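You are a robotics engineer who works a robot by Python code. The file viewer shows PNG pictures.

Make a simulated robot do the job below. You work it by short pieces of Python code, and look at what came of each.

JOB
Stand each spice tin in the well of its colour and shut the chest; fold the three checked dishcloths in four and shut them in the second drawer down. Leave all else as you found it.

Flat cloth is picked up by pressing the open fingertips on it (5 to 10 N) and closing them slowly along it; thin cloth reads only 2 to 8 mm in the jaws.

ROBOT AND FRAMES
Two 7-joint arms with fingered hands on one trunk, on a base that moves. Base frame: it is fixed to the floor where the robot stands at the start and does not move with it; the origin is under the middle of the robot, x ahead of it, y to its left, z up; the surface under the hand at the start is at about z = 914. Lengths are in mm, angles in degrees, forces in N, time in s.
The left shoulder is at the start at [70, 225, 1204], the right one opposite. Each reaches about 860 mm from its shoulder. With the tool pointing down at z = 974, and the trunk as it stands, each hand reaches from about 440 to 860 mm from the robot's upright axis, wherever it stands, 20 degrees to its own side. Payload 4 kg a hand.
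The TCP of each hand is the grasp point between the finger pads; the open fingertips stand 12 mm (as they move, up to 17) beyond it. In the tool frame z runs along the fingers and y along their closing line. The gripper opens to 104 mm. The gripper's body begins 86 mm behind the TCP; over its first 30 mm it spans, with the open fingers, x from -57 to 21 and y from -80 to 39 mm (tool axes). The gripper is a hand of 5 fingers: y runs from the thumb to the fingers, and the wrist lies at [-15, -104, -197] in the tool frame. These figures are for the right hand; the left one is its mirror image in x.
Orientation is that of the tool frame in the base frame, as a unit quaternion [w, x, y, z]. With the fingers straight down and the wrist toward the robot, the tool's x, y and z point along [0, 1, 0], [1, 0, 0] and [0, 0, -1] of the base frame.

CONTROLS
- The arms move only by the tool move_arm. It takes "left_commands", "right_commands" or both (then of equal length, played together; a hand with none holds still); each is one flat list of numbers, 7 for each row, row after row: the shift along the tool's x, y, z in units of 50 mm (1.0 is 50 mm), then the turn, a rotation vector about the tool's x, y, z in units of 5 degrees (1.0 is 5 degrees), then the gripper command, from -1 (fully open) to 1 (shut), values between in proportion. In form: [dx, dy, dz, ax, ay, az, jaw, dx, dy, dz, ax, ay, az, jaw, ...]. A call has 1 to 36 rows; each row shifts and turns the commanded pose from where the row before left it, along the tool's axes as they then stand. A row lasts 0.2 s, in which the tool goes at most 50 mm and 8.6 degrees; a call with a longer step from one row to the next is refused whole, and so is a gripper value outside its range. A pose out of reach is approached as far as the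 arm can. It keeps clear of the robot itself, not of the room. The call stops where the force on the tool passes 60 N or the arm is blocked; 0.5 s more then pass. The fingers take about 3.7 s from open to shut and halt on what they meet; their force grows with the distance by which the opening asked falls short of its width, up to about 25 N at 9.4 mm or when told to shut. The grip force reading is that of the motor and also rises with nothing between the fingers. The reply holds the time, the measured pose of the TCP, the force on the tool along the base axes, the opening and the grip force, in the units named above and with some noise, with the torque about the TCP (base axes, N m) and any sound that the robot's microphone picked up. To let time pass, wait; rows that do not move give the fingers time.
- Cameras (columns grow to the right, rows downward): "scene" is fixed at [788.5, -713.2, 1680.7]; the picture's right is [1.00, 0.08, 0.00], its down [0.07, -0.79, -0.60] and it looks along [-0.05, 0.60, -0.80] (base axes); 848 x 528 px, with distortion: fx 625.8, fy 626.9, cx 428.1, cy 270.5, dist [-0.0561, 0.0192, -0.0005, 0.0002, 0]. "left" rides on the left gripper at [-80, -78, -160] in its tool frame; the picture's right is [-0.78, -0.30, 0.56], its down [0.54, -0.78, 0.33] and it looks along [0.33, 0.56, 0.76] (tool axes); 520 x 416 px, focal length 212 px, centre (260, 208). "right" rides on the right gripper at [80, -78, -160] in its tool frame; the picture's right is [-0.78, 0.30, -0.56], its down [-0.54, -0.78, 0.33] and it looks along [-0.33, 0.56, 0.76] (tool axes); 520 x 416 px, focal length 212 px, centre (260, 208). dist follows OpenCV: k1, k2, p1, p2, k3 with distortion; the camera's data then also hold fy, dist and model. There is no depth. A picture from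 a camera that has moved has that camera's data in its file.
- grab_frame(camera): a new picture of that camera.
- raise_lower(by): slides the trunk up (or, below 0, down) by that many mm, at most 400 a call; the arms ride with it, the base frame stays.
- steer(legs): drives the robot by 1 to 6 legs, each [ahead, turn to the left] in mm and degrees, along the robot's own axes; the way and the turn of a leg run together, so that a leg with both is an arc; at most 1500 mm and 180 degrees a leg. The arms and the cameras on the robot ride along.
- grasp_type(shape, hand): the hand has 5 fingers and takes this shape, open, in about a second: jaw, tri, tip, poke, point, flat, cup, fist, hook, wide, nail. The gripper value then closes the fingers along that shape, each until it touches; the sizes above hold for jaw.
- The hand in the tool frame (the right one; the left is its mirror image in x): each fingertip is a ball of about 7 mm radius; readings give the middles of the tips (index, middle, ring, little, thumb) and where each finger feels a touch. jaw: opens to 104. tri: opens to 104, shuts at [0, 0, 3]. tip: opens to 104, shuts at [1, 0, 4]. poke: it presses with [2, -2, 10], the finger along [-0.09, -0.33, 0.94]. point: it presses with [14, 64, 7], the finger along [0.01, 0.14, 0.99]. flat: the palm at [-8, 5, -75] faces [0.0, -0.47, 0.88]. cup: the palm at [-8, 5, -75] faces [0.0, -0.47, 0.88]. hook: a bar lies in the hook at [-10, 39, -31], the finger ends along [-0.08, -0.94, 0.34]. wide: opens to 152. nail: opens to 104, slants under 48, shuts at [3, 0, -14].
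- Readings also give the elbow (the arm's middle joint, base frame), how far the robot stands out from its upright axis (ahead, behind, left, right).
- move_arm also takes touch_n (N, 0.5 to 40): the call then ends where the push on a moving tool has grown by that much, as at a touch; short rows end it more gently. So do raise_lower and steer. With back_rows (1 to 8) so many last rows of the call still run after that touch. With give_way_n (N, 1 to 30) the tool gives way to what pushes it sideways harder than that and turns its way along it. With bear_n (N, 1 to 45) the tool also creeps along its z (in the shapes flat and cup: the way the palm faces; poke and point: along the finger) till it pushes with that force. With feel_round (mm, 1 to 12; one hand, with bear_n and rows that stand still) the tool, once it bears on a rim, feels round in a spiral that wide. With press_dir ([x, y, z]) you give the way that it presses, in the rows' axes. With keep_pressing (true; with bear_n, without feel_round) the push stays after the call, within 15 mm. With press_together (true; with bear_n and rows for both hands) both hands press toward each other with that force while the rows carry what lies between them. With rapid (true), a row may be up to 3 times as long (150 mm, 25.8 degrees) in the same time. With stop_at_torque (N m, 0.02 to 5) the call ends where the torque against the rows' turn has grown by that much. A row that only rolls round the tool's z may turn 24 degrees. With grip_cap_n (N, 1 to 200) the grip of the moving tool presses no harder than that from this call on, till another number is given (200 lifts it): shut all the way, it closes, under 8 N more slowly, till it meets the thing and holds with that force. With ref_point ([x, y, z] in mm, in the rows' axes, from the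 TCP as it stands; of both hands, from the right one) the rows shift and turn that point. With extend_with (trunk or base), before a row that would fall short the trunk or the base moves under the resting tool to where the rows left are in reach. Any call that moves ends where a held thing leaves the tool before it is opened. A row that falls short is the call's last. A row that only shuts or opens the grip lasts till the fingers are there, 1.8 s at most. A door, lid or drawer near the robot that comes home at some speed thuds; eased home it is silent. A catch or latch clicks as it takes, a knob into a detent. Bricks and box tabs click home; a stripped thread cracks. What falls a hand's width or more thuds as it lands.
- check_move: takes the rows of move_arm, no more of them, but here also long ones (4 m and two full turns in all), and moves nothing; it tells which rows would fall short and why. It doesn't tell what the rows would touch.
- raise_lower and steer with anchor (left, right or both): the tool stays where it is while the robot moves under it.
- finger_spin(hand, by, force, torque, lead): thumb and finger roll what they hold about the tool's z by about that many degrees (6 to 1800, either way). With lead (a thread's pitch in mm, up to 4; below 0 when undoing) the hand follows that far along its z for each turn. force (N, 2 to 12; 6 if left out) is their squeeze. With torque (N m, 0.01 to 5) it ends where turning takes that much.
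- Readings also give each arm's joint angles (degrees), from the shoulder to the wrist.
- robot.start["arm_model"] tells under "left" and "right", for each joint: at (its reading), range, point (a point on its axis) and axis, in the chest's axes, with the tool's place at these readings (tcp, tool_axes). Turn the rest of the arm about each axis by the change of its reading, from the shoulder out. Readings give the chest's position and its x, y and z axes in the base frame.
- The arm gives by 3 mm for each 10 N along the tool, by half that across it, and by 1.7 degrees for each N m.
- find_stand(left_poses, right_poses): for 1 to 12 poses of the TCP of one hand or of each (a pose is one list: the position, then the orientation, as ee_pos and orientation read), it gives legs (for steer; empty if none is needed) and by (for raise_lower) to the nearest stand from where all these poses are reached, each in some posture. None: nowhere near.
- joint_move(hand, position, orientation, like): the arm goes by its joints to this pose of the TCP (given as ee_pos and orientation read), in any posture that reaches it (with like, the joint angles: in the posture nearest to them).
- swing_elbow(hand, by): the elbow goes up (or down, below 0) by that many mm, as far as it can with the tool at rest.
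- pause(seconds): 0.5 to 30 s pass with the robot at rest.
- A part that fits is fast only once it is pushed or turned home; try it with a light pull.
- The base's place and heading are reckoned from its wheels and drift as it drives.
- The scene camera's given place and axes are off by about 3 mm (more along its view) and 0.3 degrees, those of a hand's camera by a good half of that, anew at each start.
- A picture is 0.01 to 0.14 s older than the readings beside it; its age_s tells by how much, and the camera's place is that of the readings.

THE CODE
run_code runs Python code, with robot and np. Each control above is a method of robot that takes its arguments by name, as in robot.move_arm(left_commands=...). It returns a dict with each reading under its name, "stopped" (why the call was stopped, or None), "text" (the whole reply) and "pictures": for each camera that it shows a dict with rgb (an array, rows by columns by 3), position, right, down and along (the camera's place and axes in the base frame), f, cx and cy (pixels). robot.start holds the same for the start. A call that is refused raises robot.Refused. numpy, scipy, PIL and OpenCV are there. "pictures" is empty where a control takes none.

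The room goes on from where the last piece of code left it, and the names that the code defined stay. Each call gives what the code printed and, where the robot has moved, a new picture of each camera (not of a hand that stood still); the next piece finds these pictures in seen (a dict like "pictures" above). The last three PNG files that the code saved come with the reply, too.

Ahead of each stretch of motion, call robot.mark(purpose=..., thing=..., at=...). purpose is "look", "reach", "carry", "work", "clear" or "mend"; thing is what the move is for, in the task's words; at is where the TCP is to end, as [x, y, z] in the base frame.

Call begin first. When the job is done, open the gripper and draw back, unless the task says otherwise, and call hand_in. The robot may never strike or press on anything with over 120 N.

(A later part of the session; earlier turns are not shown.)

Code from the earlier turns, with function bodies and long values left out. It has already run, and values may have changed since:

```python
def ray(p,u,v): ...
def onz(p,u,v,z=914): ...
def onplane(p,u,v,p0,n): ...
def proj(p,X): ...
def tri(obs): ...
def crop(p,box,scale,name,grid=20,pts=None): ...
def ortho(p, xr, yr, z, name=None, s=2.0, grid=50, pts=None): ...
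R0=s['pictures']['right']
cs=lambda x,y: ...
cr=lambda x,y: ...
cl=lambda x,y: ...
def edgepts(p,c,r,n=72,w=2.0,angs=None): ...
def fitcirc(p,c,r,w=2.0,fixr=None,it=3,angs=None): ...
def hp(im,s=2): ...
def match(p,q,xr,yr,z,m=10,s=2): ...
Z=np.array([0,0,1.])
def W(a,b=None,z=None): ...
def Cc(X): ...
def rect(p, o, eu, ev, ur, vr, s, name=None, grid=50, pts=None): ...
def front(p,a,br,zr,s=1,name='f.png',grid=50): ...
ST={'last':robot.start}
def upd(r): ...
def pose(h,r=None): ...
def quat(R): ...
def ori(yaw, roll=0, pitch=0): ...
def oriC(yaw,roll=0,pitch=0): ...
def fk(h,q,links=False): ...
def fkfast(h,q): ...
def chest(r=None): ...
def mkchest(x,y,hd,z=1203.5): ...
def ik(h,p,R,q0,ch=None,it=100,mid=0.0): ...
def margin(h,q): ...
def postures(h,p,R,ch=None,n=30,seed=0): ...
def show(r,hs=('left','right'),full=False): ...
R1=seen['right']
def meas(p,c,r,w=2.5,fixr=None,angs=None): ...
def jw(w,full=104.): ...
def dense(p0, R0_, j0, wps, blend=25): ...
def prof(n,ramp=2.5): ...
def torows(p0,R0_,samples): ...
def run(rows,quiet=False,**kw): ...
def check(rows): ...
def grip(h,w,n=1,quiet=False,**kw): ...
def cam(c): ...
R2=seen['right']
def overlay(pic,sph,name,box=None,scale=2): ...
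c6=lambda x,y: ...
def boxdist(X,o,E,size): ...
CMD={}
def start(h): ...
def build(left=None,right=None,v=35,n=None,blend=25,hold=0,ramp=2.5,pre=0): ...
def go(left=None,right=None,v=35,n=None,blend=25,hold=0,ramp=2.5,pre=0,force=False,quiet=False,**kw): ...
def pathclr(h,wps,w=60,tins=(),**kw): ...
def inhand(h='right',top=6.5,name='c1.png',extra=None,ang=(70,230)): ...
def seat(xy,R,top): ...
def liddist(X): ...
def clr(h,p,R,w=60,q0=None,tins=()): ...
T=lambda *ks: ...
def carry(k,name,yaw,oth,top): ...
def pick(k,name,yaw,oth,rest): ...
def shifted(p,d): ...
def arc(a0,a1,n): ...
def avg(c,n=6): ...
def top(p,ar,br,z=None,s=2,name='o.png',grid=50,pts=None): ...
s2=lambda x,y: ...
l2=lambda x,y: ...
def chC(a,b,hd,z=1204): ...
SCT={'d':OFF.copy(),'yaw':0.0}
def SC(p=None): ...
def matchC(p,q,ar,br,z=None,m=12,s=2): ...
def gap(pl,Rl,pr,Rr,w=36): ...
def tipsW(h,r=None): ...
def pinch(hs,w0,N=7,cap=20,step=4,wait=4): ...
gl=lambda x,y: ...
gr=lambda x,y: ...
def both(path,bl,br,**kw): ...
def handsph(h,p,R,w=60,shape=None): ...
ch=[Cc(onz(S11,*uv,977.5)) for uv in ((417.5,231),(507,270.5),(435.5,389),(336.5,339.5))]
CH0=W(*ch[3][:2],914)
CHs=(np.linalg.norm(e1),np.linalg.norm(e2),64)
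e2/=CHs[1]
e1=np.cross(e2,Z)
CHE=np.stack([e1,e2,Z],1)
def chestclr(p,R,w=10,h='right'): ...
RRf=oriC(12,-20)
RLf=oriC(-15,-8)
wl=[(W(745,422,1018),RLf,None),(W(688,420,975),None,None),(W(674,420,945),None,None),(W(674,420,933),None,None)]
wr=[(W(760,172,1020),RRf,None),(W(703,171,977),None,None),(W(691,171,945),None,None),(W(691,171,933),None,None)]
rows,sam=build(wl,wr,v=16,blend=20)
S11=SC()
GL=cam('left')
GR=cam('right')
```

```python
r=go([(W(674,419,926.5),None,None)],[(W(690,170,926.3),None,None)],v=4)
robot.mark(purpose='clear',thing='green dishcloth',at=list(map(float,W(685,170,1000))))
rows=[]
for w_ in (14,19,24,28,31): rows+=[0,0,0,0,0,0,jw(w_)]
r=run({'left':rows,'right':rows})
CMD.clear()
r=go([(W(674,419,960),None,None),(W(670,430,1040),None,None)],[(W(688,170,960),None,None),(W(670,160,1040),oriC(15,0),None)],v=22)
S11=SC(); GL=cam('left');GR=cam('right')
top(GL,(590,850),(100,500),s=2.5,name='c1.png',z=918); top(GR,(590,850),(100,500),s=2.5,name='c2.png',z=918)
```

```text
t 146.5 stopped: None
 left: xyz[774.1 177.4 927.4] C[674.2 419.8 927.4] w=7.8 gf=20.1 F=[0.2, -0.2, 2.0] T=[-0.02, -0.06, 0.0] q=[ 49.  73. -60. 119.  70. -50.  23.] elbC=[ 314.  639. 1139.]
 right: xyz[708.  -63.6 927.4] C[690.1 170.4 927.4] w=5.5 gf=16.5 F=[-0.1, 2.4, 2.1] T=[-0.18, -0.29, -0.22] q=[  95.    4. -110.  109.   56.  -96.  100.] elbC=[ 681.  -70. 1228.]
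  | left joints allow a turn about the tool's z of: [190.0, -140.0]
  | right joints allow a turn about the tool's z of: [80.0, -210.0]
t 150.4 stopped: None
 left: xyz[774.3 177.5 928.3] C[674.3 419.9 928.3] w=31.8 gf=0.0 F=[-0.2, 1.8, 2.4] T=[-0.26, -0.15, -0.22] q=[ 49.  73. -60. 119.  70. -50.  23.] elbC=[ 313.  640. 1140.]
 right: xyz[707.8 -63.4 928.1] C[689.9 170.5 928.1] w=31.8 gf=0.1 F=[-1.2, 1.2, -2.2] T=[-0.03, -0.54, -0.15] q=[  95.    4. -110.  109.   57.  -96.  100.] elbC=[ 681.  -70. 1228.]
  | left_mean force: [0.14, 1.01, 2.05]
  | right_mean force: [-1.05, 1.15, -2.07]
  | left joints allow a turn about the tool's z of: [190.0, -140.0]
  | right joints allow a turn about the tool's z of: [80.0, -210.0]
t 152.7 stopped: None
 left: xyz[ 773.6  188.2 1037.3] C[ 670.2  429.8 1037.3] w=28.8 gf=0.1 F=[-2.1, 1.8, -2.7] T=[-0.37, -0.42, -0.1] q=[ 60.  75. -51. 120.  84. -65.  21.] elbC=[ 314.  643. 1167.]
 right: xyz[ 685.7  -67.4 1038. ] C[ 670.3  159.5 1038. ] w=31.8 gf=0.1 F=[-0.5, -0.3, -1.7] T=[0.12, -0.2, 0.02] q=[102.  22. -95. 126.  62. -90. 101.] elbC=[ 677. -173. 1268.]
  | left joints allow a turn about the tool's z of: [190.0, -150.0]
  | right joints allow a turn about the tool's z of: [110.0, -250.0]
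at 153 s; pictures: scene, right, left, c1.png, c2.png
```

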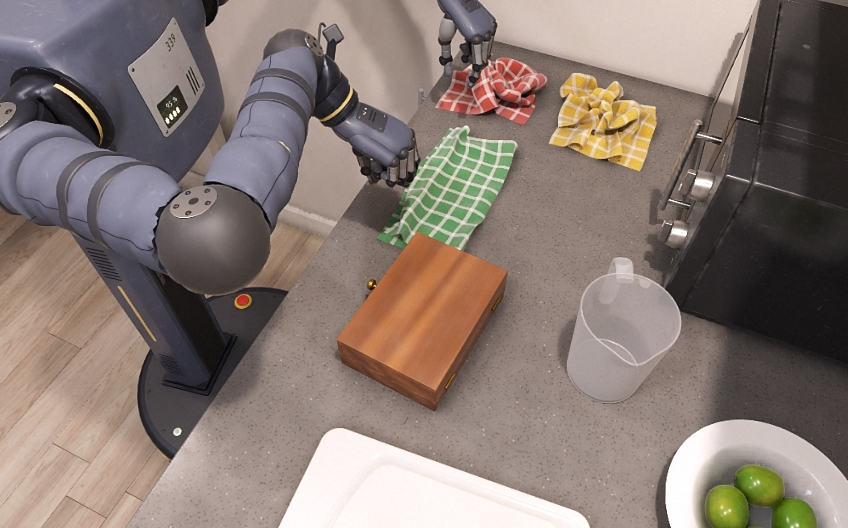

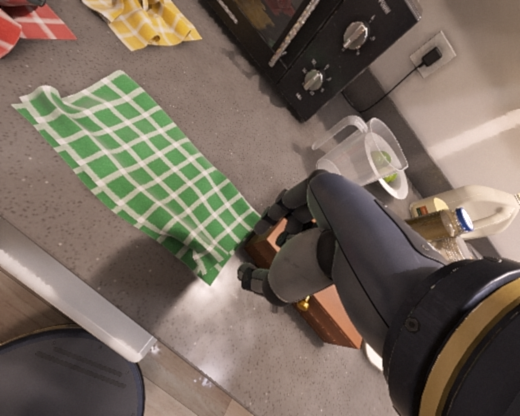

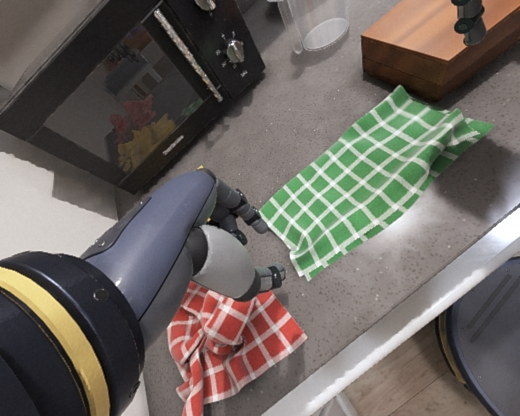

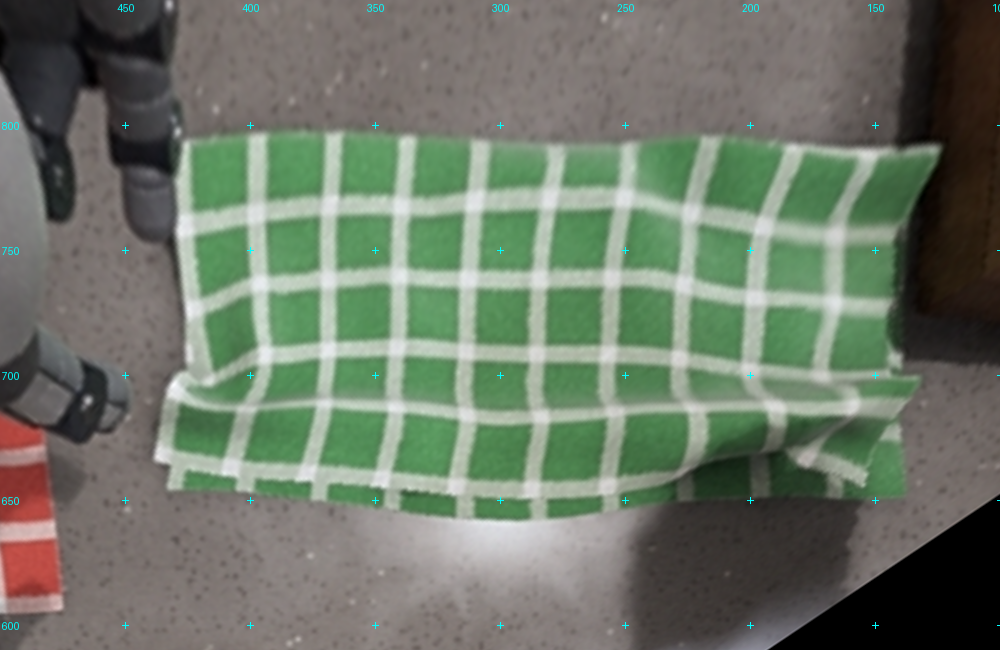

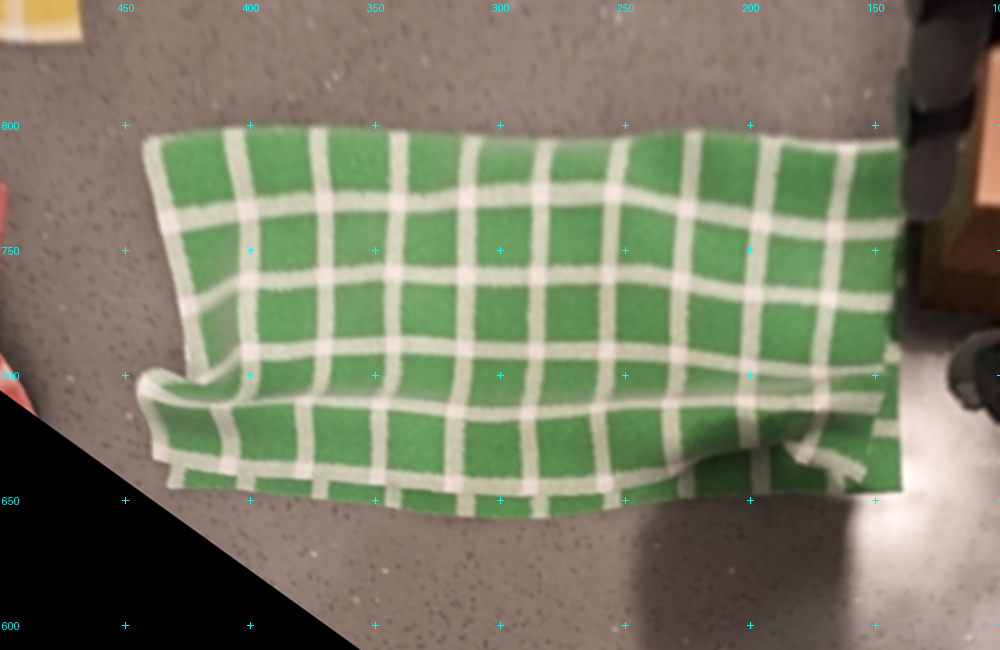

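```python
GH1=(GL,GR,S11)
front(R0,572,(-450,150),(250,940),1.5,'c1.png'); front(R1,572,(-450,150),(250,940),1.5,'c2.png'); front(R2,572,(-450,150),(250,940),1.5,'c3.png')
print([Cc(p['position']) for p in (R0,R1,R2)])
```

```text
[array([ 468.4,  -84.1, 1239.7]), array([ 522.5,   95.3, 1215. ]), array([ 525.5,   98.9, 1117.7])]
at 153 s; pictures: c1.png, c2.png, c3.png
```

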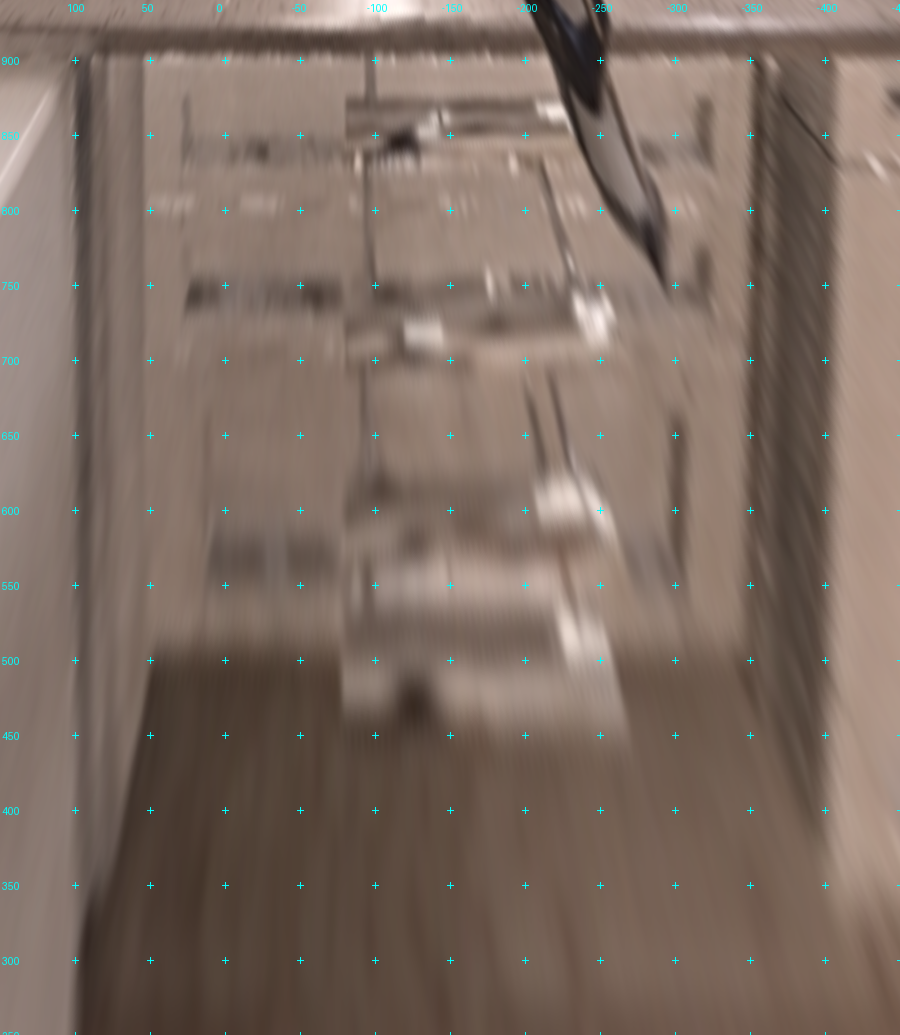

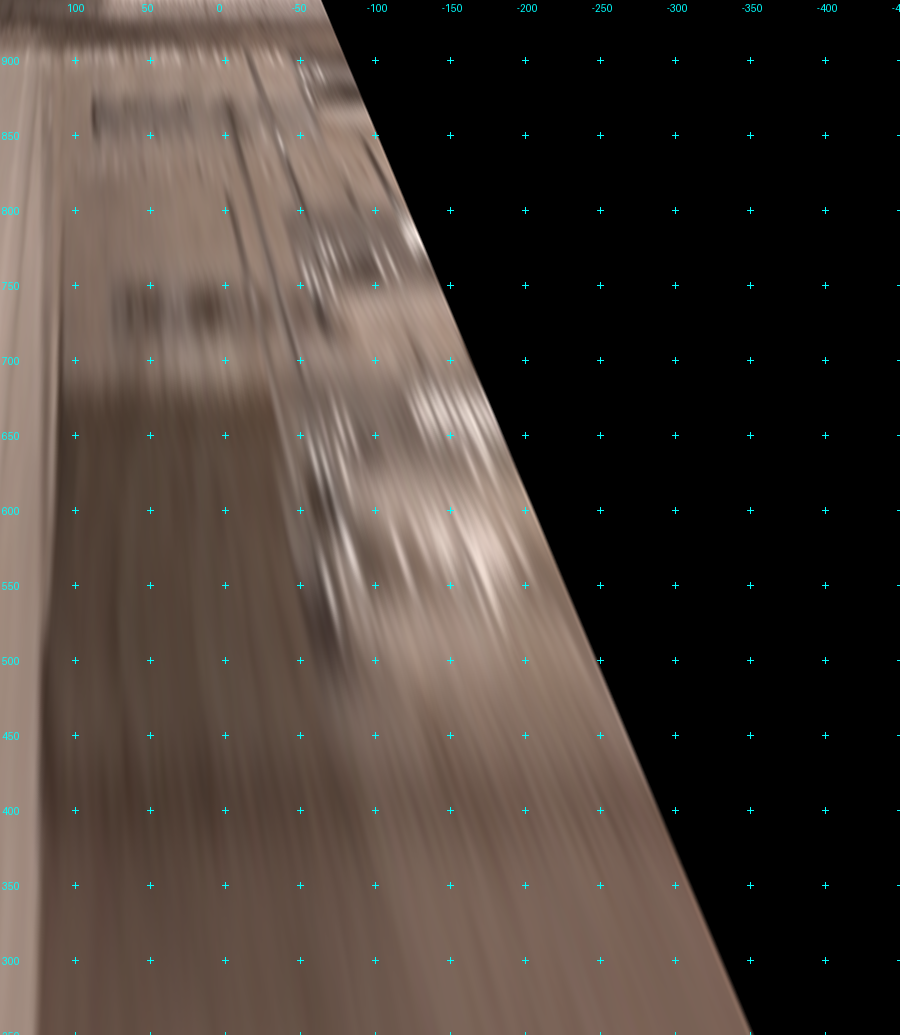

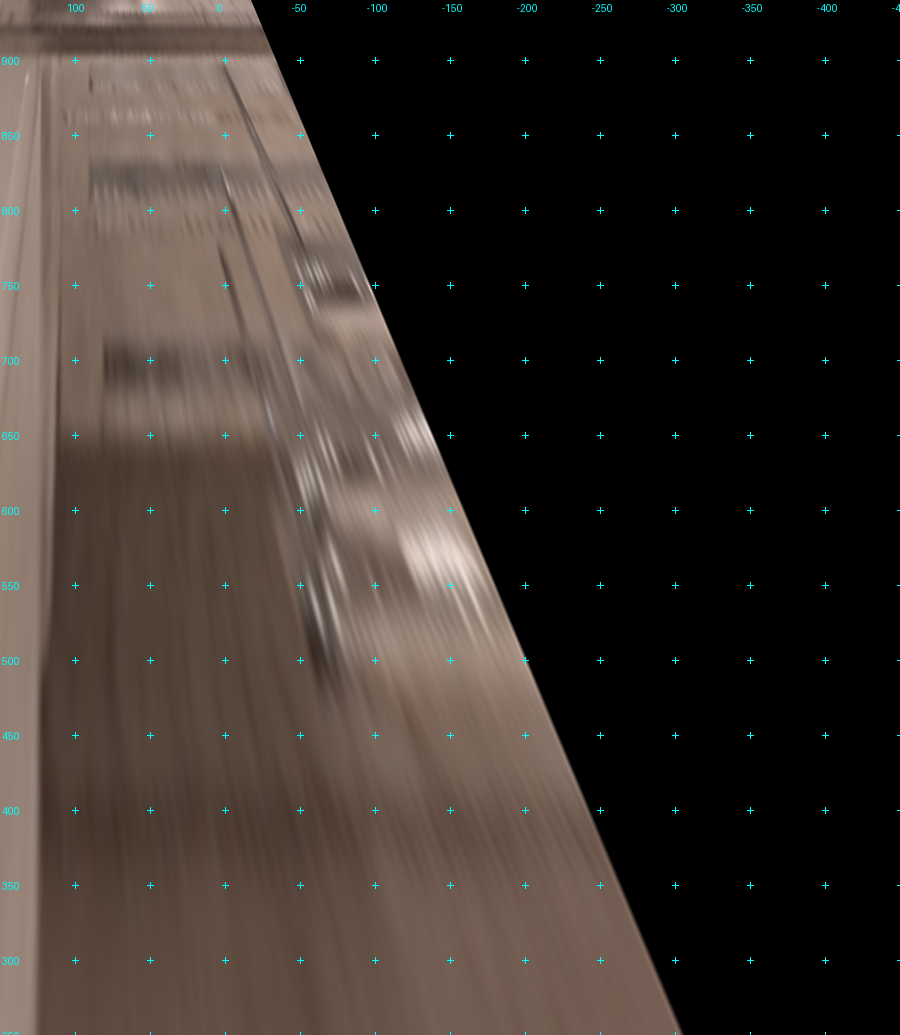

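```python
def listp(h,pc,R,ch=None,n=24):
    o=[x for x in postures(h,W(pc),R,ch,n=n) if x[0][1]<110 and abs(x[0][6])<150]
    o.sort(key=lambda x:-margin(h,x[0]))
    print(pc,len(o))
    for q,e in o[:3]: print('    ',q.round(),Cc(e).round(),round(margin(h,q)))
for pitch in (-60,):
  for yaw in (0,):
    print('pitch',pitch,'yaw',yaw)
    for pc in ((490,-200,720),(585,-200,660),(450,-200,660),(340,-200,660)): listp('right',pc,oriC(yaw,0,pitch))
print('lay')
for pc in ((470,-100,610),(470,-280,610),(470,-150,780),(470,-100,1090)): listp('right',pc,oriC(90))
print(Cc(chest()[0]))
```

```text
pitch -60 yaw 0
(490, -200, 720) 9
     [-52.  -4.  18.  87.  -3.  62.  14.] [ 108. -150.  987.] 14
     [-54.  16.  -6.  87.  29.  67. -10.] [ 130. -258. 1004.] 12
     [-54.   8.   4.  87.  16.  64.  -1.] [ 114. -215.  998.] 12
(585, -200, 660) 14
     [-33.  25. -21.  71.  46.  69. -16.] [ 232. -283.  942.] 33
     [-35.  20. -12.  71.  36.  66. -11.] [ 214. -259.  938.] 31
     [-36.  16.  -6.  71.  28.  63.  -7.] [ 204. -241.  935.] 30
(450, -200, 660) 7
     [-46.  18. -16.  66.  34.  82.  -9.] [ 163. -255.  970.] 20
     [-47.  11.  -5.  66.  22.  79.  -3.] [ 148. -225.  968.] 19
     [-47.   6.   3.  66.  13.  77.   2.] [ 140. -200.  966.] 19
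(340, -200, 660) 15
     [-48.  -4.  20.  51.  -5.  94.  13.] [ 123. -150.  972.] 18
     [-49.  -3.  17.  51.  -2.  94.  11.] [ 122. -156.  973.] 17
     [-49.   0.  11.  51.   4.  94.   8.] [ 122. -171.  976.] 17
lay
(470, -100, 610) 14
     [  29.   63. -107.  104.   12.   -4.   10.] [ 481. -392. 1055.] 40
     [-31.  44. -23. 104.  69. -40. -79.] [ 290. -366.  987.] 35
     [  33.   62. -112.  104.  -19.   -4.   43.] [ 491. -389. 1057.] 35
(470, -280, 610) 15
     [-22.  73. -47.  87. -36.  30.  42.] [ 381. -436. 1095.] 44
     [-41.  58. -11.  87. -68.  43.  60.] [ 305. -418. 1058.] 25
     [ -42.   44.    6.   87.   94.  -58. -115.] [ 255. -377. 1016.] 24
(470, -150, 780) 16
     [-54.  40.  19. 133.  75. -67. -75.] [ 206. -374. 1046.] 11
     [-42.  15.  27. 133.  66. -94. -85.] [ 175. -252.  959.] 11
     [-19.  95. -48. 133.  82. -10. -57.] [ 430. -447. 1214.] 11
(470, -100, 1090) 0
[ 248.1   83.8 1204.8]
at 153 s; pictures: none, as the robot has not moved
```

```python
ch=chC(140,67,9.3)
for pc,R in (((720,287,927),oriC(90)),((720,287,1085),oriC(90)),((560,100,1085),oriC(90)),((470,-60,1085),oriC(90)),((470,-100,900),oriC(90)),((470,-100,760),oriC(90)),((470,-60,610),oriC(90,0,35)),((470,-300,610),oriC(90,0,0)),
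   ((585,-200,660),oriC(0,0,-60)),((340,-200,660),oriC(0,0,-60)),((830,175,1030),oriC(15)),((610,175,1203),oriC(15))): listp('right',pc,R,ch,n=16)
print('left')
for pc,R in (((858,490,927),oriC(45)),((858,490,927),oriC(0)),((858,490,927),oriC(80)),((630,500,927),oriC(80)),((610,430,1203),oriC(-15))): listp('left',pc,R,ch,n=16)
```

```text
(720, 287, 927) 6
     [ 76.   0. -78.  52. -87.  59. 143.] [ 559.  -74. 1128.] 23
     [ 62.  -7. -45.  52.  61. -75. -41.] [ 527.  -41. 1065.] 16
     [ 58. -13. -31.  52.  47. -81. -45.] [ 509.  -17. 1050.] 10
(720, 287, 1085) 5
     [ 76. -11. -36.  52.  61. -90. -34.] [ 546.  -21. 1143.] 12
     [ 74. -13. -29.  52.  53. -93. -36.] [ 539.   -8. 1135.] 10
     [ 71. -21. -12.  52.  36. -99. -42.] [ 518.   25. 1125.] 2
(560, 100, 1085) 5
     [ 64.  28. -42. 118.  85. -93.  -3.] [ 538. -242. 1085.] 22
     [ 60.  24. -37. 118.  82. -98.  -4.] [ 535. -223. 1065.] 17
     [  55.   17.  -30.  118.   76. -108.   -6.] [ 526. -186. 1035.] 7
(470, -60, 1085) 5
     [  39.   42.   -3.  141.  103. -109.   -4.] [ 448. -333. 1024.] 3
     [ 50.  69. -26. 141. 111. -81. -12.] [ 403. -427. 1137.] 3
     [-60. 101.  78. 141. 120. -62. -21.] [ 367. -449. 1240.] 3
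(470, -100, 900) 9
     [ -10.   43.    7.  138. -101.   92.  137.] [ 259. -372.  965.] 6
     [  -7.   28.   12.  138.   73. -107.  -47.] [ 254. -303.  915.] 6
     [ 26.  85. -50. 138.  92. -46. -39.] [ 328. -462. 1172.] 6
(470, -100, 760) 7
     [ 33.  74. -79. 121.  80. -31. -46.] [ 358. -441. 1113.] 23
     [-19.  29.   2. 121.  62. -84. -66.] [ 197. -316.  926.] 23
     [ -15.    5.   16.  121. -132.  105.   99.] [ 184. -188.  882.] 10
(470, -60, 610) 7
     [ 22.  36. -74.  96.  34. -69. -19.] [ 384. -302.  949.] 46
     [ -6.  14. -27.  96.  11. -83. -53.] [ 238. -215.  881.] 32
     [ -8.   9. -22.  96.   7. -84. -58.] [ 223. -194.  878.] 31
(470, -300, 610) 8
     [ -4.  65. -45.  75. -55.  44.  61.] [ 297. -433. 1053.] 62
     [ -19.   49.   -8.   75.   96.  -63. -111.] [ 234. -396.  990.] 47
     [  51.   67. -126.   75.   -0.   34.   28.] [ 396. -421. 1104.] 21
(585, -200, 660) 8
     [-22.  18. -10.  68.  34.  54. -11.] [ 163. -255.  904.] 41
     [-22.  17.  -9.  68.  32.  54. -10.] [ 162. -252.  903.] 40
     [-22.  17.  -9.  68.  32.  54. -10.] [ 161. -251.  903.] 40
(340, -200, 660) 5
     [-47.  10.  -7.  67.  22.  78.  -5.] [  34. -236.  967.] 19
     [-47.  10.  -7.  67.  22.  78.  -5.] [  34. -236.  967.] 19
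     [-47.   9.  -4.  67.  19.  77.  -4.] [  31. -227.  966.] 19
(830, 175, 1030) 10
     [ 106.    8. -114.   65.  -98.   54. -122.] [ 565. -121. 1285.] 31
     [ 75.   6. -56.  65.  36. -83.  41.] [ 565. -108. 1127.] 29
     [  78.    8.  -63.   65. -138.   80. -136.] [ 569. -117. 1143.] 26
(610, 175, 1203) 4
     [ 134.   16. -103.  102.  -85.   74.  -99.] [ 488. -175. 1426.] 36
     [ 100.   12.  -65.  102.   67. -109.   75.] [ 569. -143. 1269.] 6
     [  97.   11.  -61.  102.   64. -112.   74.] [ 572. -134. 1254.] 3
left
(858, 490, 927) 12
     [ 71.  16. -48.  37.  22. -71.  52.] [ 463.  427. 1111.] 35
     [ 77.  20. -71.  37.  40. -67.  58.] [ 463.  443. 1137.] 35
     [ 68.  14. -37.  37.  12. -72.  48.] [ 464.  415. 1099.] 35
(858, 490, 927) 10
     [ 65.  15. -15.  36.  29. -64. -14.] [ 455.  428. 1088.] 34
     [ 71.  24. -49.  36.  56. -57.  -5.] [ 446.  465. 1116.] 34
     [ 69.  22. -40.  36.  49. -59.  -7.] [ 447.  457. 1107.] 34
(858, 490, 927) 0
(630, 500, 927) 12
     [ 109.   44. -132.  100. -112.   82.  -51.] [ 373.  554. 1273.] 15
     [  34.  -12.   17.  100.  -52. -100.   36.] [378. 268. 947.] 11
     [  73.   51.  -81.  100.   46. -104.  115.] [ 343.  577. 1143.] 11
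(610, 430, 1203) 4
     [  74.   50.  -28.  103.   76. -106.   15.] [ 347.  578. 1160.] 9
     [156. -18. 141. 103.  70.  62.  95.] [ 329.  237. 1489.] 5
     [158. -15. 144. 103.  66.  58.  96.] [ 316.  252. 1498.] 3
at 153 s; pictures: none, as the robot has not moved
```

```python
robot.mark(purpose='reach',thing='handle of the second drawer',at=list(map(float,W(585,-190,660))))
r=show(robot.steer(legs=[[-95,0]])); CMD.clear(); print(r['robot x, y, heading'],Cc(r['chest position']))
Sraw=cam('scene'); S9=SC(Sraw); L9=cam('left'); R9=cam('right')
for ar,br in (((810,880),(220,320)),((810,880),(340,440)),((590,635),(260,440)),((890,980),(230,420))):
    print(ar,br,matchC(S9,L9,ar,br),matchC(S9,R9,ar,br))
```

```text
t 154.4 stopped: None
 left: xyz[ 681.9  203.8 1036.9] C[ 578.4  414.7 1036.9] w=28.5 gf=0.1 F=[-1.2, 1.5, -0.6] T=[-0.32, -0.26, 0.0] q=[ 60.  75. -51. 120.  84. -65.  21.] elbC=[ 221.  628. 1167.]
 right: xyz[ 594.4  -51.7 1037.3] C[ 578.8  144.6 1037.3] w=31.8 gf=0.1 F=[-0.3, 0.0, -1.0] T=[0.05, -0.16, -0.13] q=[102.  22. -95. 126.  62. -90. 101.] elbC=[ 585. -188. 1268.]
[170.0, 12.7, -8.7] [ 157.    68.2 1204.8]
(810, 880) (220, 320) (array([-2.5, -2. ]), 0.65) (array([1., 1.]), 0.68)
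(810, 880) (340, 440) (array([-2.5, -2. ]), 0.47) (array([1., 1.]), 0.59)
(590, 635) (260, 440) (array([-2., -3.]), 0.48) (array([-0.5, -1.5]), 0.81)
(890, 980) (230, 420) (array([-2.5, -1.5]), 0.55) (array([2., 2.]), 0.55)
at 154 s; pictures: scene, right, left
```

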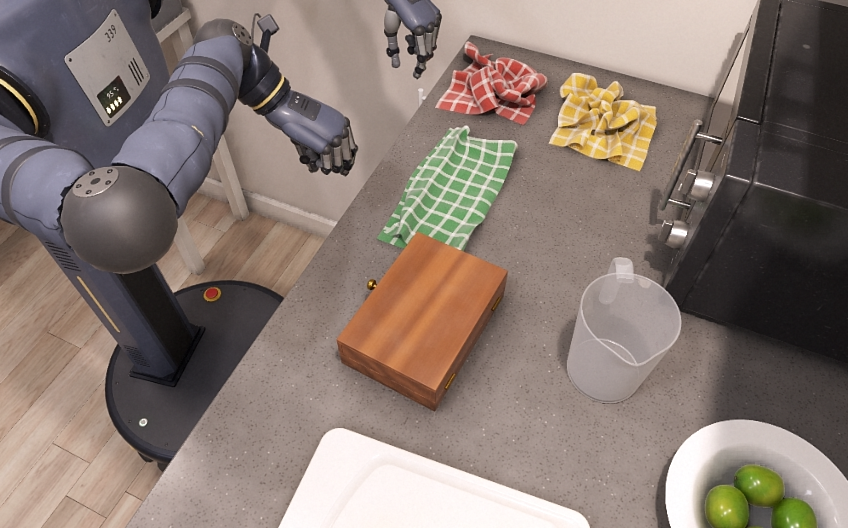

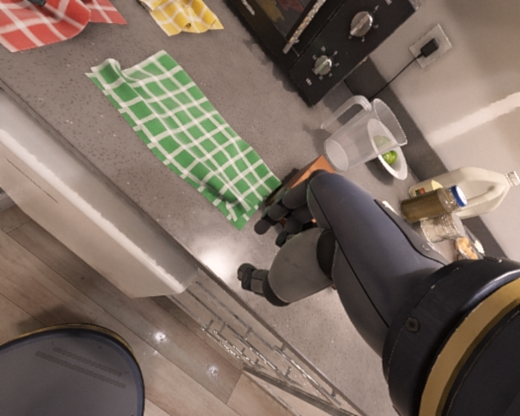

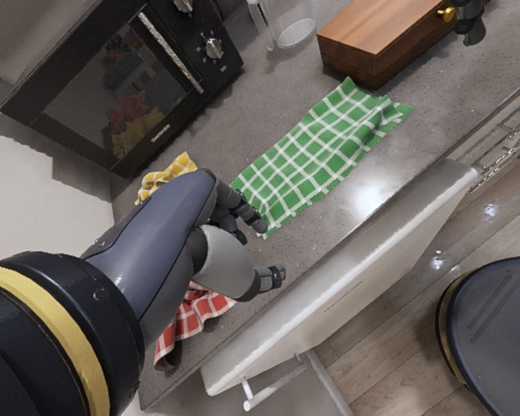

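```python
SCT['d']=SCT['d']+W(-0.5,-0.5,0)
I3=np.eye(3)
ROOM={'counter':((578,-1200,892),(650,1935,23)),'cab':((605,-1200,0),(600,1935,900)),'fridge':((538,133,0),(100,600,862)),'handles':((575,-290,370),(40,220,460))}
def armsph(h,q,w=60,shape=None,ch=None):
    c,Rc=ch or chest(); p,R,pts,_=fkfast(h,q); p=Rc@p+c; R=Rc@R; pts=pts@Rc.T+c
    X,r_=handsph(h,p,R,w,shape)
    return np.r_[X,np.linspace(pts[3],pts[5],8),np.linspace(pts[1],pts[3],6)],np.r_[r_,np.linspace(52,39,8),np.full(6,52)],p,R
def roomclr(X,r_,skip=()):
    o={k:round(float((boxdist(Cc(X),np.array(b[0],float),I3,b[1])-r_).min())) for k,b in ROOM.items() if k not in skip}
    o['chest']=round(float((boxdist(X,CH0,CHE,CHs)-r_).min())); return o
Rd=oriC(0,0,-60)
q0=np.array(ST['last']['right_joint angles'])
qt,err,pts=ik('right',W(490,-190,715),Rd,[-30,30,-25,90,45,60,-15]); print(qt,err,Cc(pts[3]))
for t in np.linspace(0,1,11):
    X,r_,p,R=armsph('right',q0+(qt-q0)*t,60,'jaw'); print(Cc(p).round(),(Cc(R[:,2])).round(2),roomclr(X,r_))
for nm,wp in (('A',[(W(500,90,1000),oriC(20),None),(W(470,0,860),oriC(15,0,-20),None),(W(470,-150,750),oriC(5,0,-50),None),(W(490,-190,715),Rd,None)]),
              ('B',[(W(500,40,1000),oriC(50),None),(W(470,-80,860),oriC(50,0,-15),None),(W(470,-170,750),oriC(15,0,-50),None),(W(490,-190,715),Rd,None)])):
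    rows,sam=build(right=wp,v=40,blend=50); print(nm,len(sam['right']),check(rows))
```

```text
[-41.4  26.4 -18.9  88.7  48.5  63.5 -25.2] 0.1568803969017402 [ 109.5 -312.1  968.8]
[ 579.  145. 1038.] [ 0.  0. -1.] {'counter': 110, 'cab': 125, 'fridge': 163, 'handles': 278, 'chest': 113}
[ 539.  209. 1011.] [-0.2  0.2 -1. ] {'counter': 75, 'cab': 92, 'fridge': 128, 'handles': 306, 'chest': 132}
[ 515.  259. 1007.] [-0.4  0.4 -0.8] {'counter': 69, 'cab': 92, 'fridge': 119, 'handles': 236, 'chest': 164}
[ 516.  290. 1013.] [-0.5  0.6 -0.7] {'counter': 73, 'cab': 93, 'fridge': 126, 'handles': 169, 'chest': 140}
[ 543.  298. 1010.] [-0.4  0.8 -0.5] {'counter': 52, 'cab': 82, 'fridge': 124, 'handles': 122, 'chest': 138}
[584. 278. 987.] [-0.2  0.9 -0.4] {'counter': 40, 'cab': 62, 'fridge': 97, 'handles': 111, 'chest': 98}
[622. 229. 939.] [ 0.   1.  -0.3] {'counter': -22, 'cab': 2, 'fridge': 44, 'handles': 77, 'chest': 58}
[641. 151. 871.] [ 0.3  0.9 -0.3] {'counter': -21, 'cab': -21, 'fridge': -8, 'handles': 48, 'chest': 37}
[627.  49. 798.] [ 0.6  0.7 -0.4] {'counter': 30, 'cab': -14, 'fridge': 67, 'handles': 9, 'chest': 95}
[574. -69. 740.] [ 0.8  0.4 -0.5] {'counter': 82, 'cab': -5, 'fridge': 187, 'handles': -10, 'chest': 168}
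[ 490. -190.  715.] [ 0.9  0.  -0.5] {'counter': 140, 'cab': 84, 'fridge': 311, 'handles': 54, 'chest': 271}
CHECK right hand would fall short: row 4, 5, 6, 7, 8, 9, 10, 11, 12, 13, 14, 15, 16 (row 4: joint 4 at its end (1 is at the shoulder); short by 13.0 mm and 1.0 degrees; another posture of the arm reaches the last pose; with extend_with the robot looks for a place from which the rows are in reach)
right fingertips at the last pose, as now bent (base frame): [[415.0, -344.0, 732.0], [358.0, -334.0, 735.0], [344.0, -346.0, 737.0], [335.0, -354.0, 739.0], [393.0, -336.0, 694.0]]
A 16 False
CHECK right hand would fall short: row 5, 6, 7, 8, 9, 10, 11, 12, 13, 14, 15, 16, 17, 18, 19, 20, 21 (row 5: joint 4 at its end (1 is at the shoulder); short by 25.0 mm and 6.0 degrees; another posture of the arm reaches the last pose; with extend_with the robot looks for a place from which the rows are in reach)
right fingertips at the last pose, as now bent (base frame): [[415.0, -344.0, 732.0], [358.0, -334.0, 735.0], [344.0, -346.0, 737.0], [335.0, -354.0, 739.0], [393.0, -336.0, 694.0]]
B 21 False
at 154 s; pictures: scene
```

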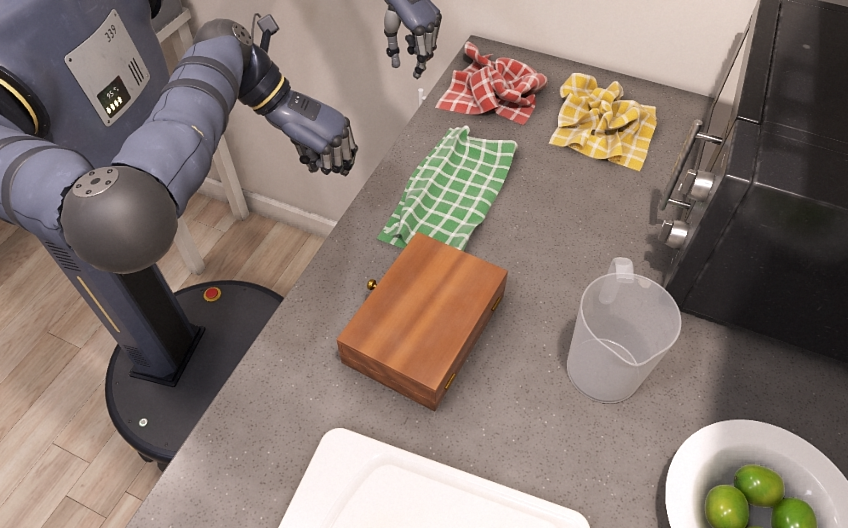

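```python
for q4 in (125,130,135,140,144):
    q=q0.copy();q[3]=q4;_,_,pts,_=fkfast('right',q); print(q4,round(np.linalg.norm(pts[5]-pts[1])),end='; ')
print()
def shoulder(h): c,Rc=chest(); return Rc@np.array([69.8,225 if h=='left' else -225,0])+c
def wrist(h,p,R): return p+R@np.array([15 if h=='left' else -15,-104.4,-197.2])
def pathinfo(h,wp,w=60,shape=None,skip=(),**kw):
    rows,sam=build(**{h:wp},**kw)
    d=[round(np.linalg.norm(wrist(h,p,R)-shoulder(h))) for p,R,_ in sam[h]]
    cl=[roomclr(*handsph(h,p,R,w,shape),skip) for p,R,_ in sam[h]]
    return len(d),min(d),max(d),{k:min(c[k] for c in cl) for k in cl[0]},check(rows)
for nm,wp in (('C',[(W(520,90,990),oriC(35),None),(W(505,0,860),oriC(40,0,0),None),(W(490,-130,740),oriC(20,0,-30),None),(W(490,-190,700),Rd,None)]),
              ('D',[(W(530,100,1000),oriC(25),None),(W(490,60,860),oriC(20,0,0),None),(W(490,-80,740),oriC(10,0,-25),None),(W(490,-190,700),Rd,None)]),
              ('E',[(W(540,40,1010),oriC(55),None),(W(510,-80,860),oriC(60,0,0),None),(W(490,-150,740),oriC(30,0,-30),None),(W(490,-190,700),Rd,None)])):
    print(nm,pathinfo('right',wp,80,'jaw',v=40,blend=50))
```

```text
125 332; 130 307; 135 283; 140 257; 144 237; 
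CHECK right hand would fall short: row 5, 6, 7, 8, 9, 10, 11, 12, 13, 14, 15, 16, 17, 18, 19 (row 5: joint 4 at its end (1 is at the shoulder); short by 31.0 mm and 1.0 degrees; another posture of the arm reaches the last pose; with extend_with the robot looks for a place from which the rows are in reach)
right fingertips at the last pose, as now bent (base frame): [[415.0, -344.0, 717.0], [358.0, -334.0, 720.0], [344.0, -346.0, 722.0], [335.0, -354.0, 724.0], [393.0, -336.0, 679.0]]
C (19, 222, 501, {'counter': -5, 'cab': 22, 'fridge': 73, 'handles': 10, 'chest': 107}, False)
D (18, 240, 501, {'counter': 8, 'cab': 37, 'fridge': 44, 'handles': 25, 'chest': 107}, True)
CHECK right hand would fall short: row 8, 9, 10, 13, 14, 15, 16, 17, 19 (row 8: joint 4 at its end (1 is at the shoulder); short by 20.0 mm and 1.0 degrees; another posture of the arm reaches the last pose; with extend_with the robot looks for a place from which the rows are in reach)
right fingertips at the last pose, as now bent (base frame): [[415.0, -344.0, 717.0], [358.0, -334.0, 720.0], [344.0, -346.0, 722.0], [335.0, -354.0, 724.0], [393.0, -336.0, 679.0]]
E (25, 229, 501, {'counter': -7, 'cab': 20, 'fridge': 123, 'handles': 8, 'chest': 105}, False)
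at 154 s; pictures: scene
```

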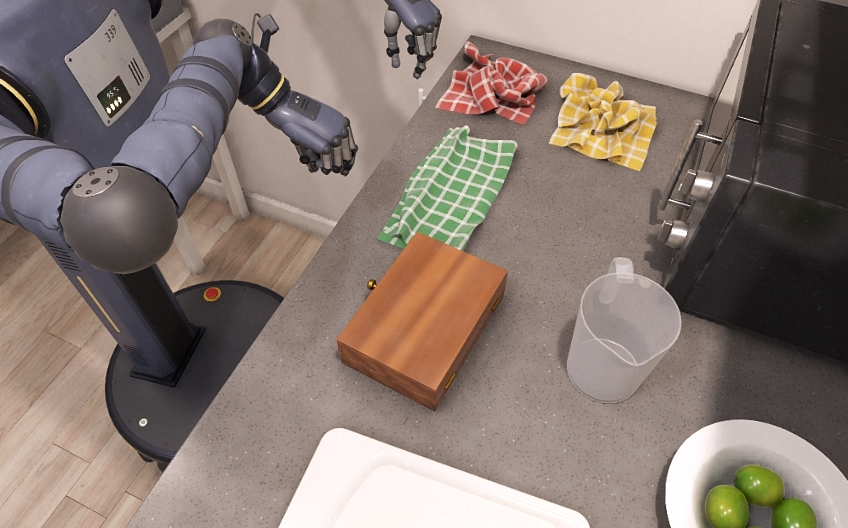

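```python
def pathinfo(h,wp,w=60,shape=None,skip=(),verbose=False,chk=True,**kw):
    rows,sam=build(**{h:wp},**kw)
    d=[round(np.linalg.norm(wrist(h,p,R)-shoulder(h))) for p,R,_ in sam[h]]
    q=np.array(ST['last'][h+'_joint angles']); cl=[]
    for p,R,_ in sam[h]:
        q,err,pts=ik(h,p,R,q,it=12,mid=1.0); X,r_,_,_=armsph(h,q,w,shape); cl.append(roomclr(X,r_,skip))
        if verbose: print(Cc(p).round(),round(err),q.round(),Cc(pts[3]).round(),cl[-1])
    return len(d),min(d),max(d),{k:min(c[k] for c in cl) for k in cl[0]},check(rows) if chk else None
wp=[(W(500,120,1000),oriC(15),None),(W(478,95,850),oriC(15,0,0),None),(W(478,-50,735),oriC(10,0,-25),None),(W(480,-190,705),Rd,None)]
print(pathinfo('right',wp,32,v=42,blend=60,verbose=True))
```

```text
[ 568.  141. 1032.] 0 [101.  21. -95. 128.  62. -91. 103.] [ 587. -186. 1265.] {'counter': 106, 'cab': 122, 'fridge': 159, 'handles': 279, 'chest': 141}
[ 543.  133. 1020.] 0 [101.  20. -96. 133.  60. -93. 108.] [ 589. -181. 1261.] {'counter': 95, 'cab': 116, 'fridge': 147, 'handles': 270, 'chest': 158}
[ 514.  123. 1000.] 0 [ 99.  18. -98. 138.  58. -96. 115.] [ 592. -170. 1250.] {'counter': 85, 'cab': 112, 'fridge': 127, 'handles': 257, 'chest': 176}
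[497. 115. 970.] 0 [  95.   17. -103.  140.   52.  -97.  120.] [ 594. -161. 1229.] {'counter': 71, 'cab': 102, 'fridge': 100, 'handles': 237, 'chest': 184}
[490. 109. 933.] 0 [  90.   16. -109.  140.   44.  -98.  122.] [ 595. -158. 1199.] {'counter': 58, 'cab': 89, 'fridge': 66, 'handles': 206, 'chest': 188}
[485. 102. 894.] 0 [  85.   17. -114.  139.   35.  -98.  123.] [ 593. -161. 1166.] {'counter': 47, 'cab': 77, 'fridge': 41, 'handles': 179, 'chest': 184}
[481.  88. 860.] 0 [  79.   19. -119.  138.   27.  -97.  122.] [ 587. -175. 1135.] {'counter': 48, 'cab': 75, 'fridge': 35, 'handles': 152, 'chest': 170}
[478.  67. 830.] 0 [  73.   21. -125.  138.   13. -101.  124.] [ 575. -191. 1100.] {'counter': 56, 'cab': 80, 'fridge': 47, 'handles': 126, 'chest': 162}
[478.  37. 804.] 0 [  66.   26. -131.  137.   -2. -104.  124.] [ 556. -220. 1069.] {'counter': 70, 'cab': 84, 'fridge': 76, 'handles': 101, 'chest': 176}
[478.   6. 780.] 0 [  59.   31. -135.  134.  -18. -104.  123.] [ 531. -255. 1044.] {'counter': 86, 'cab': 88, 'fridge': 108, 'handles': 87, 'chest': 208}
[478. -24. 757.] 0 [  52.   37. -136.  129.  -31. -103.  123.] [ 500. -290. 1026.] {'counter': 84, 'cab': 92, 'fridge': 140, 'handles': 80, 'chest': 227}
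[478. -54. 739.] 0 [  44.   42. -134.  123.  -43. -101.  124.] [ 466. -321. 1014.] {'counter': 97, 'cab': 97, 'fridge': 172, 'handles': 71, 'chest': 235}
[478. -83. 728.] 0 [  36.   46. -130.  117.  -54. -102.  126.] [ 433. -341. 1002.] {'counter': 117, 'cab': 98, 'fridge': 202, 'handles': 68, 'chest': 243}
[ 479. -110.  722.] 0 [  28.   48. -124.  110.  -63. -103.  129.] [ 403. -355.  995.] {'counter': 136, 'cab': 99, 'fridge': 231, 'handles': 69, 'chest': 252}
[ 479. -138.  716.] 0 [  20.   49. -118.  103.  -70. -106.  133.] [ 377. -363.  987.] {'counter': 144, 'cab': 100, 'fridge': 260, 'handles': 70, 'chest': 264}
[ 480. -166.  710.] 0 [  14.   49. -112.   94.  -76. -108.  138.] [ 354. -365.  979.] {'counter': 153, 'cab': 101, 'fridge': 289, 'handles': 71, 'chest': 279}
[ 480. -183.  706.] 0 [   9.   48. -106.   88.  -79. -109.  142.] [ 336. -365.  972.] {'counter': 159, 'cab': 102, 'fridge': 307, 'handles': 72, 'chest': 290}
[ 480. -190.  705.] 0 [   5.   48. -101.   86.  -82. -109.  143.] [ 323. -366.  970.] {'counter': 161, 'cab': 103, 'fridge': 314, 'handles': 73, 'chest': 295}
(18, 256, 496, {'counter': 47, 'cab': 75, 'fridge': 35, 'handles': 68, 'chest': 141}, True)
at 154 s; pictures: scene
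```

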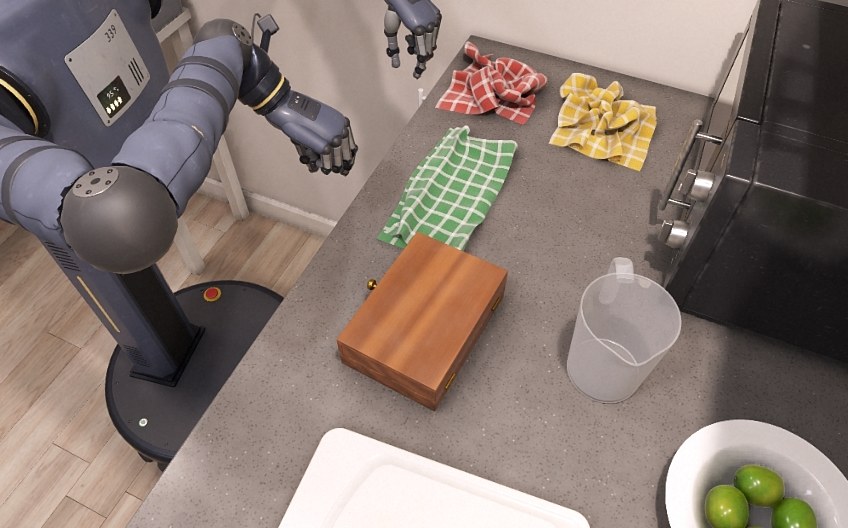

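```python
r=go(right=wp,v=42,blend=60)
D1=cam('right'); crop(D1,(0,0,520,416),2.5,'c1.png')
front(D1,612,(-480,180),(300,940),1.5,'c2.png')
```

```text
t 158.4 stopped: None
 right: xyz[ 391.5 -335.7  705.4] C[ 479.5 -190.   705.4] w=31.8 gf=0.1 F=[-0.4, 0.9, -2.2] T=[0.01, -0.19, -0.16] q=[  14.   46. -114.   86.  -75. -115.  144.] elbC=[ 352. -355.  968.]
  | right joints allow a turn about the tool's z of: [40.0, -250.0]
at 158 s; pictures: scene, right, c1.png, c2.png
```

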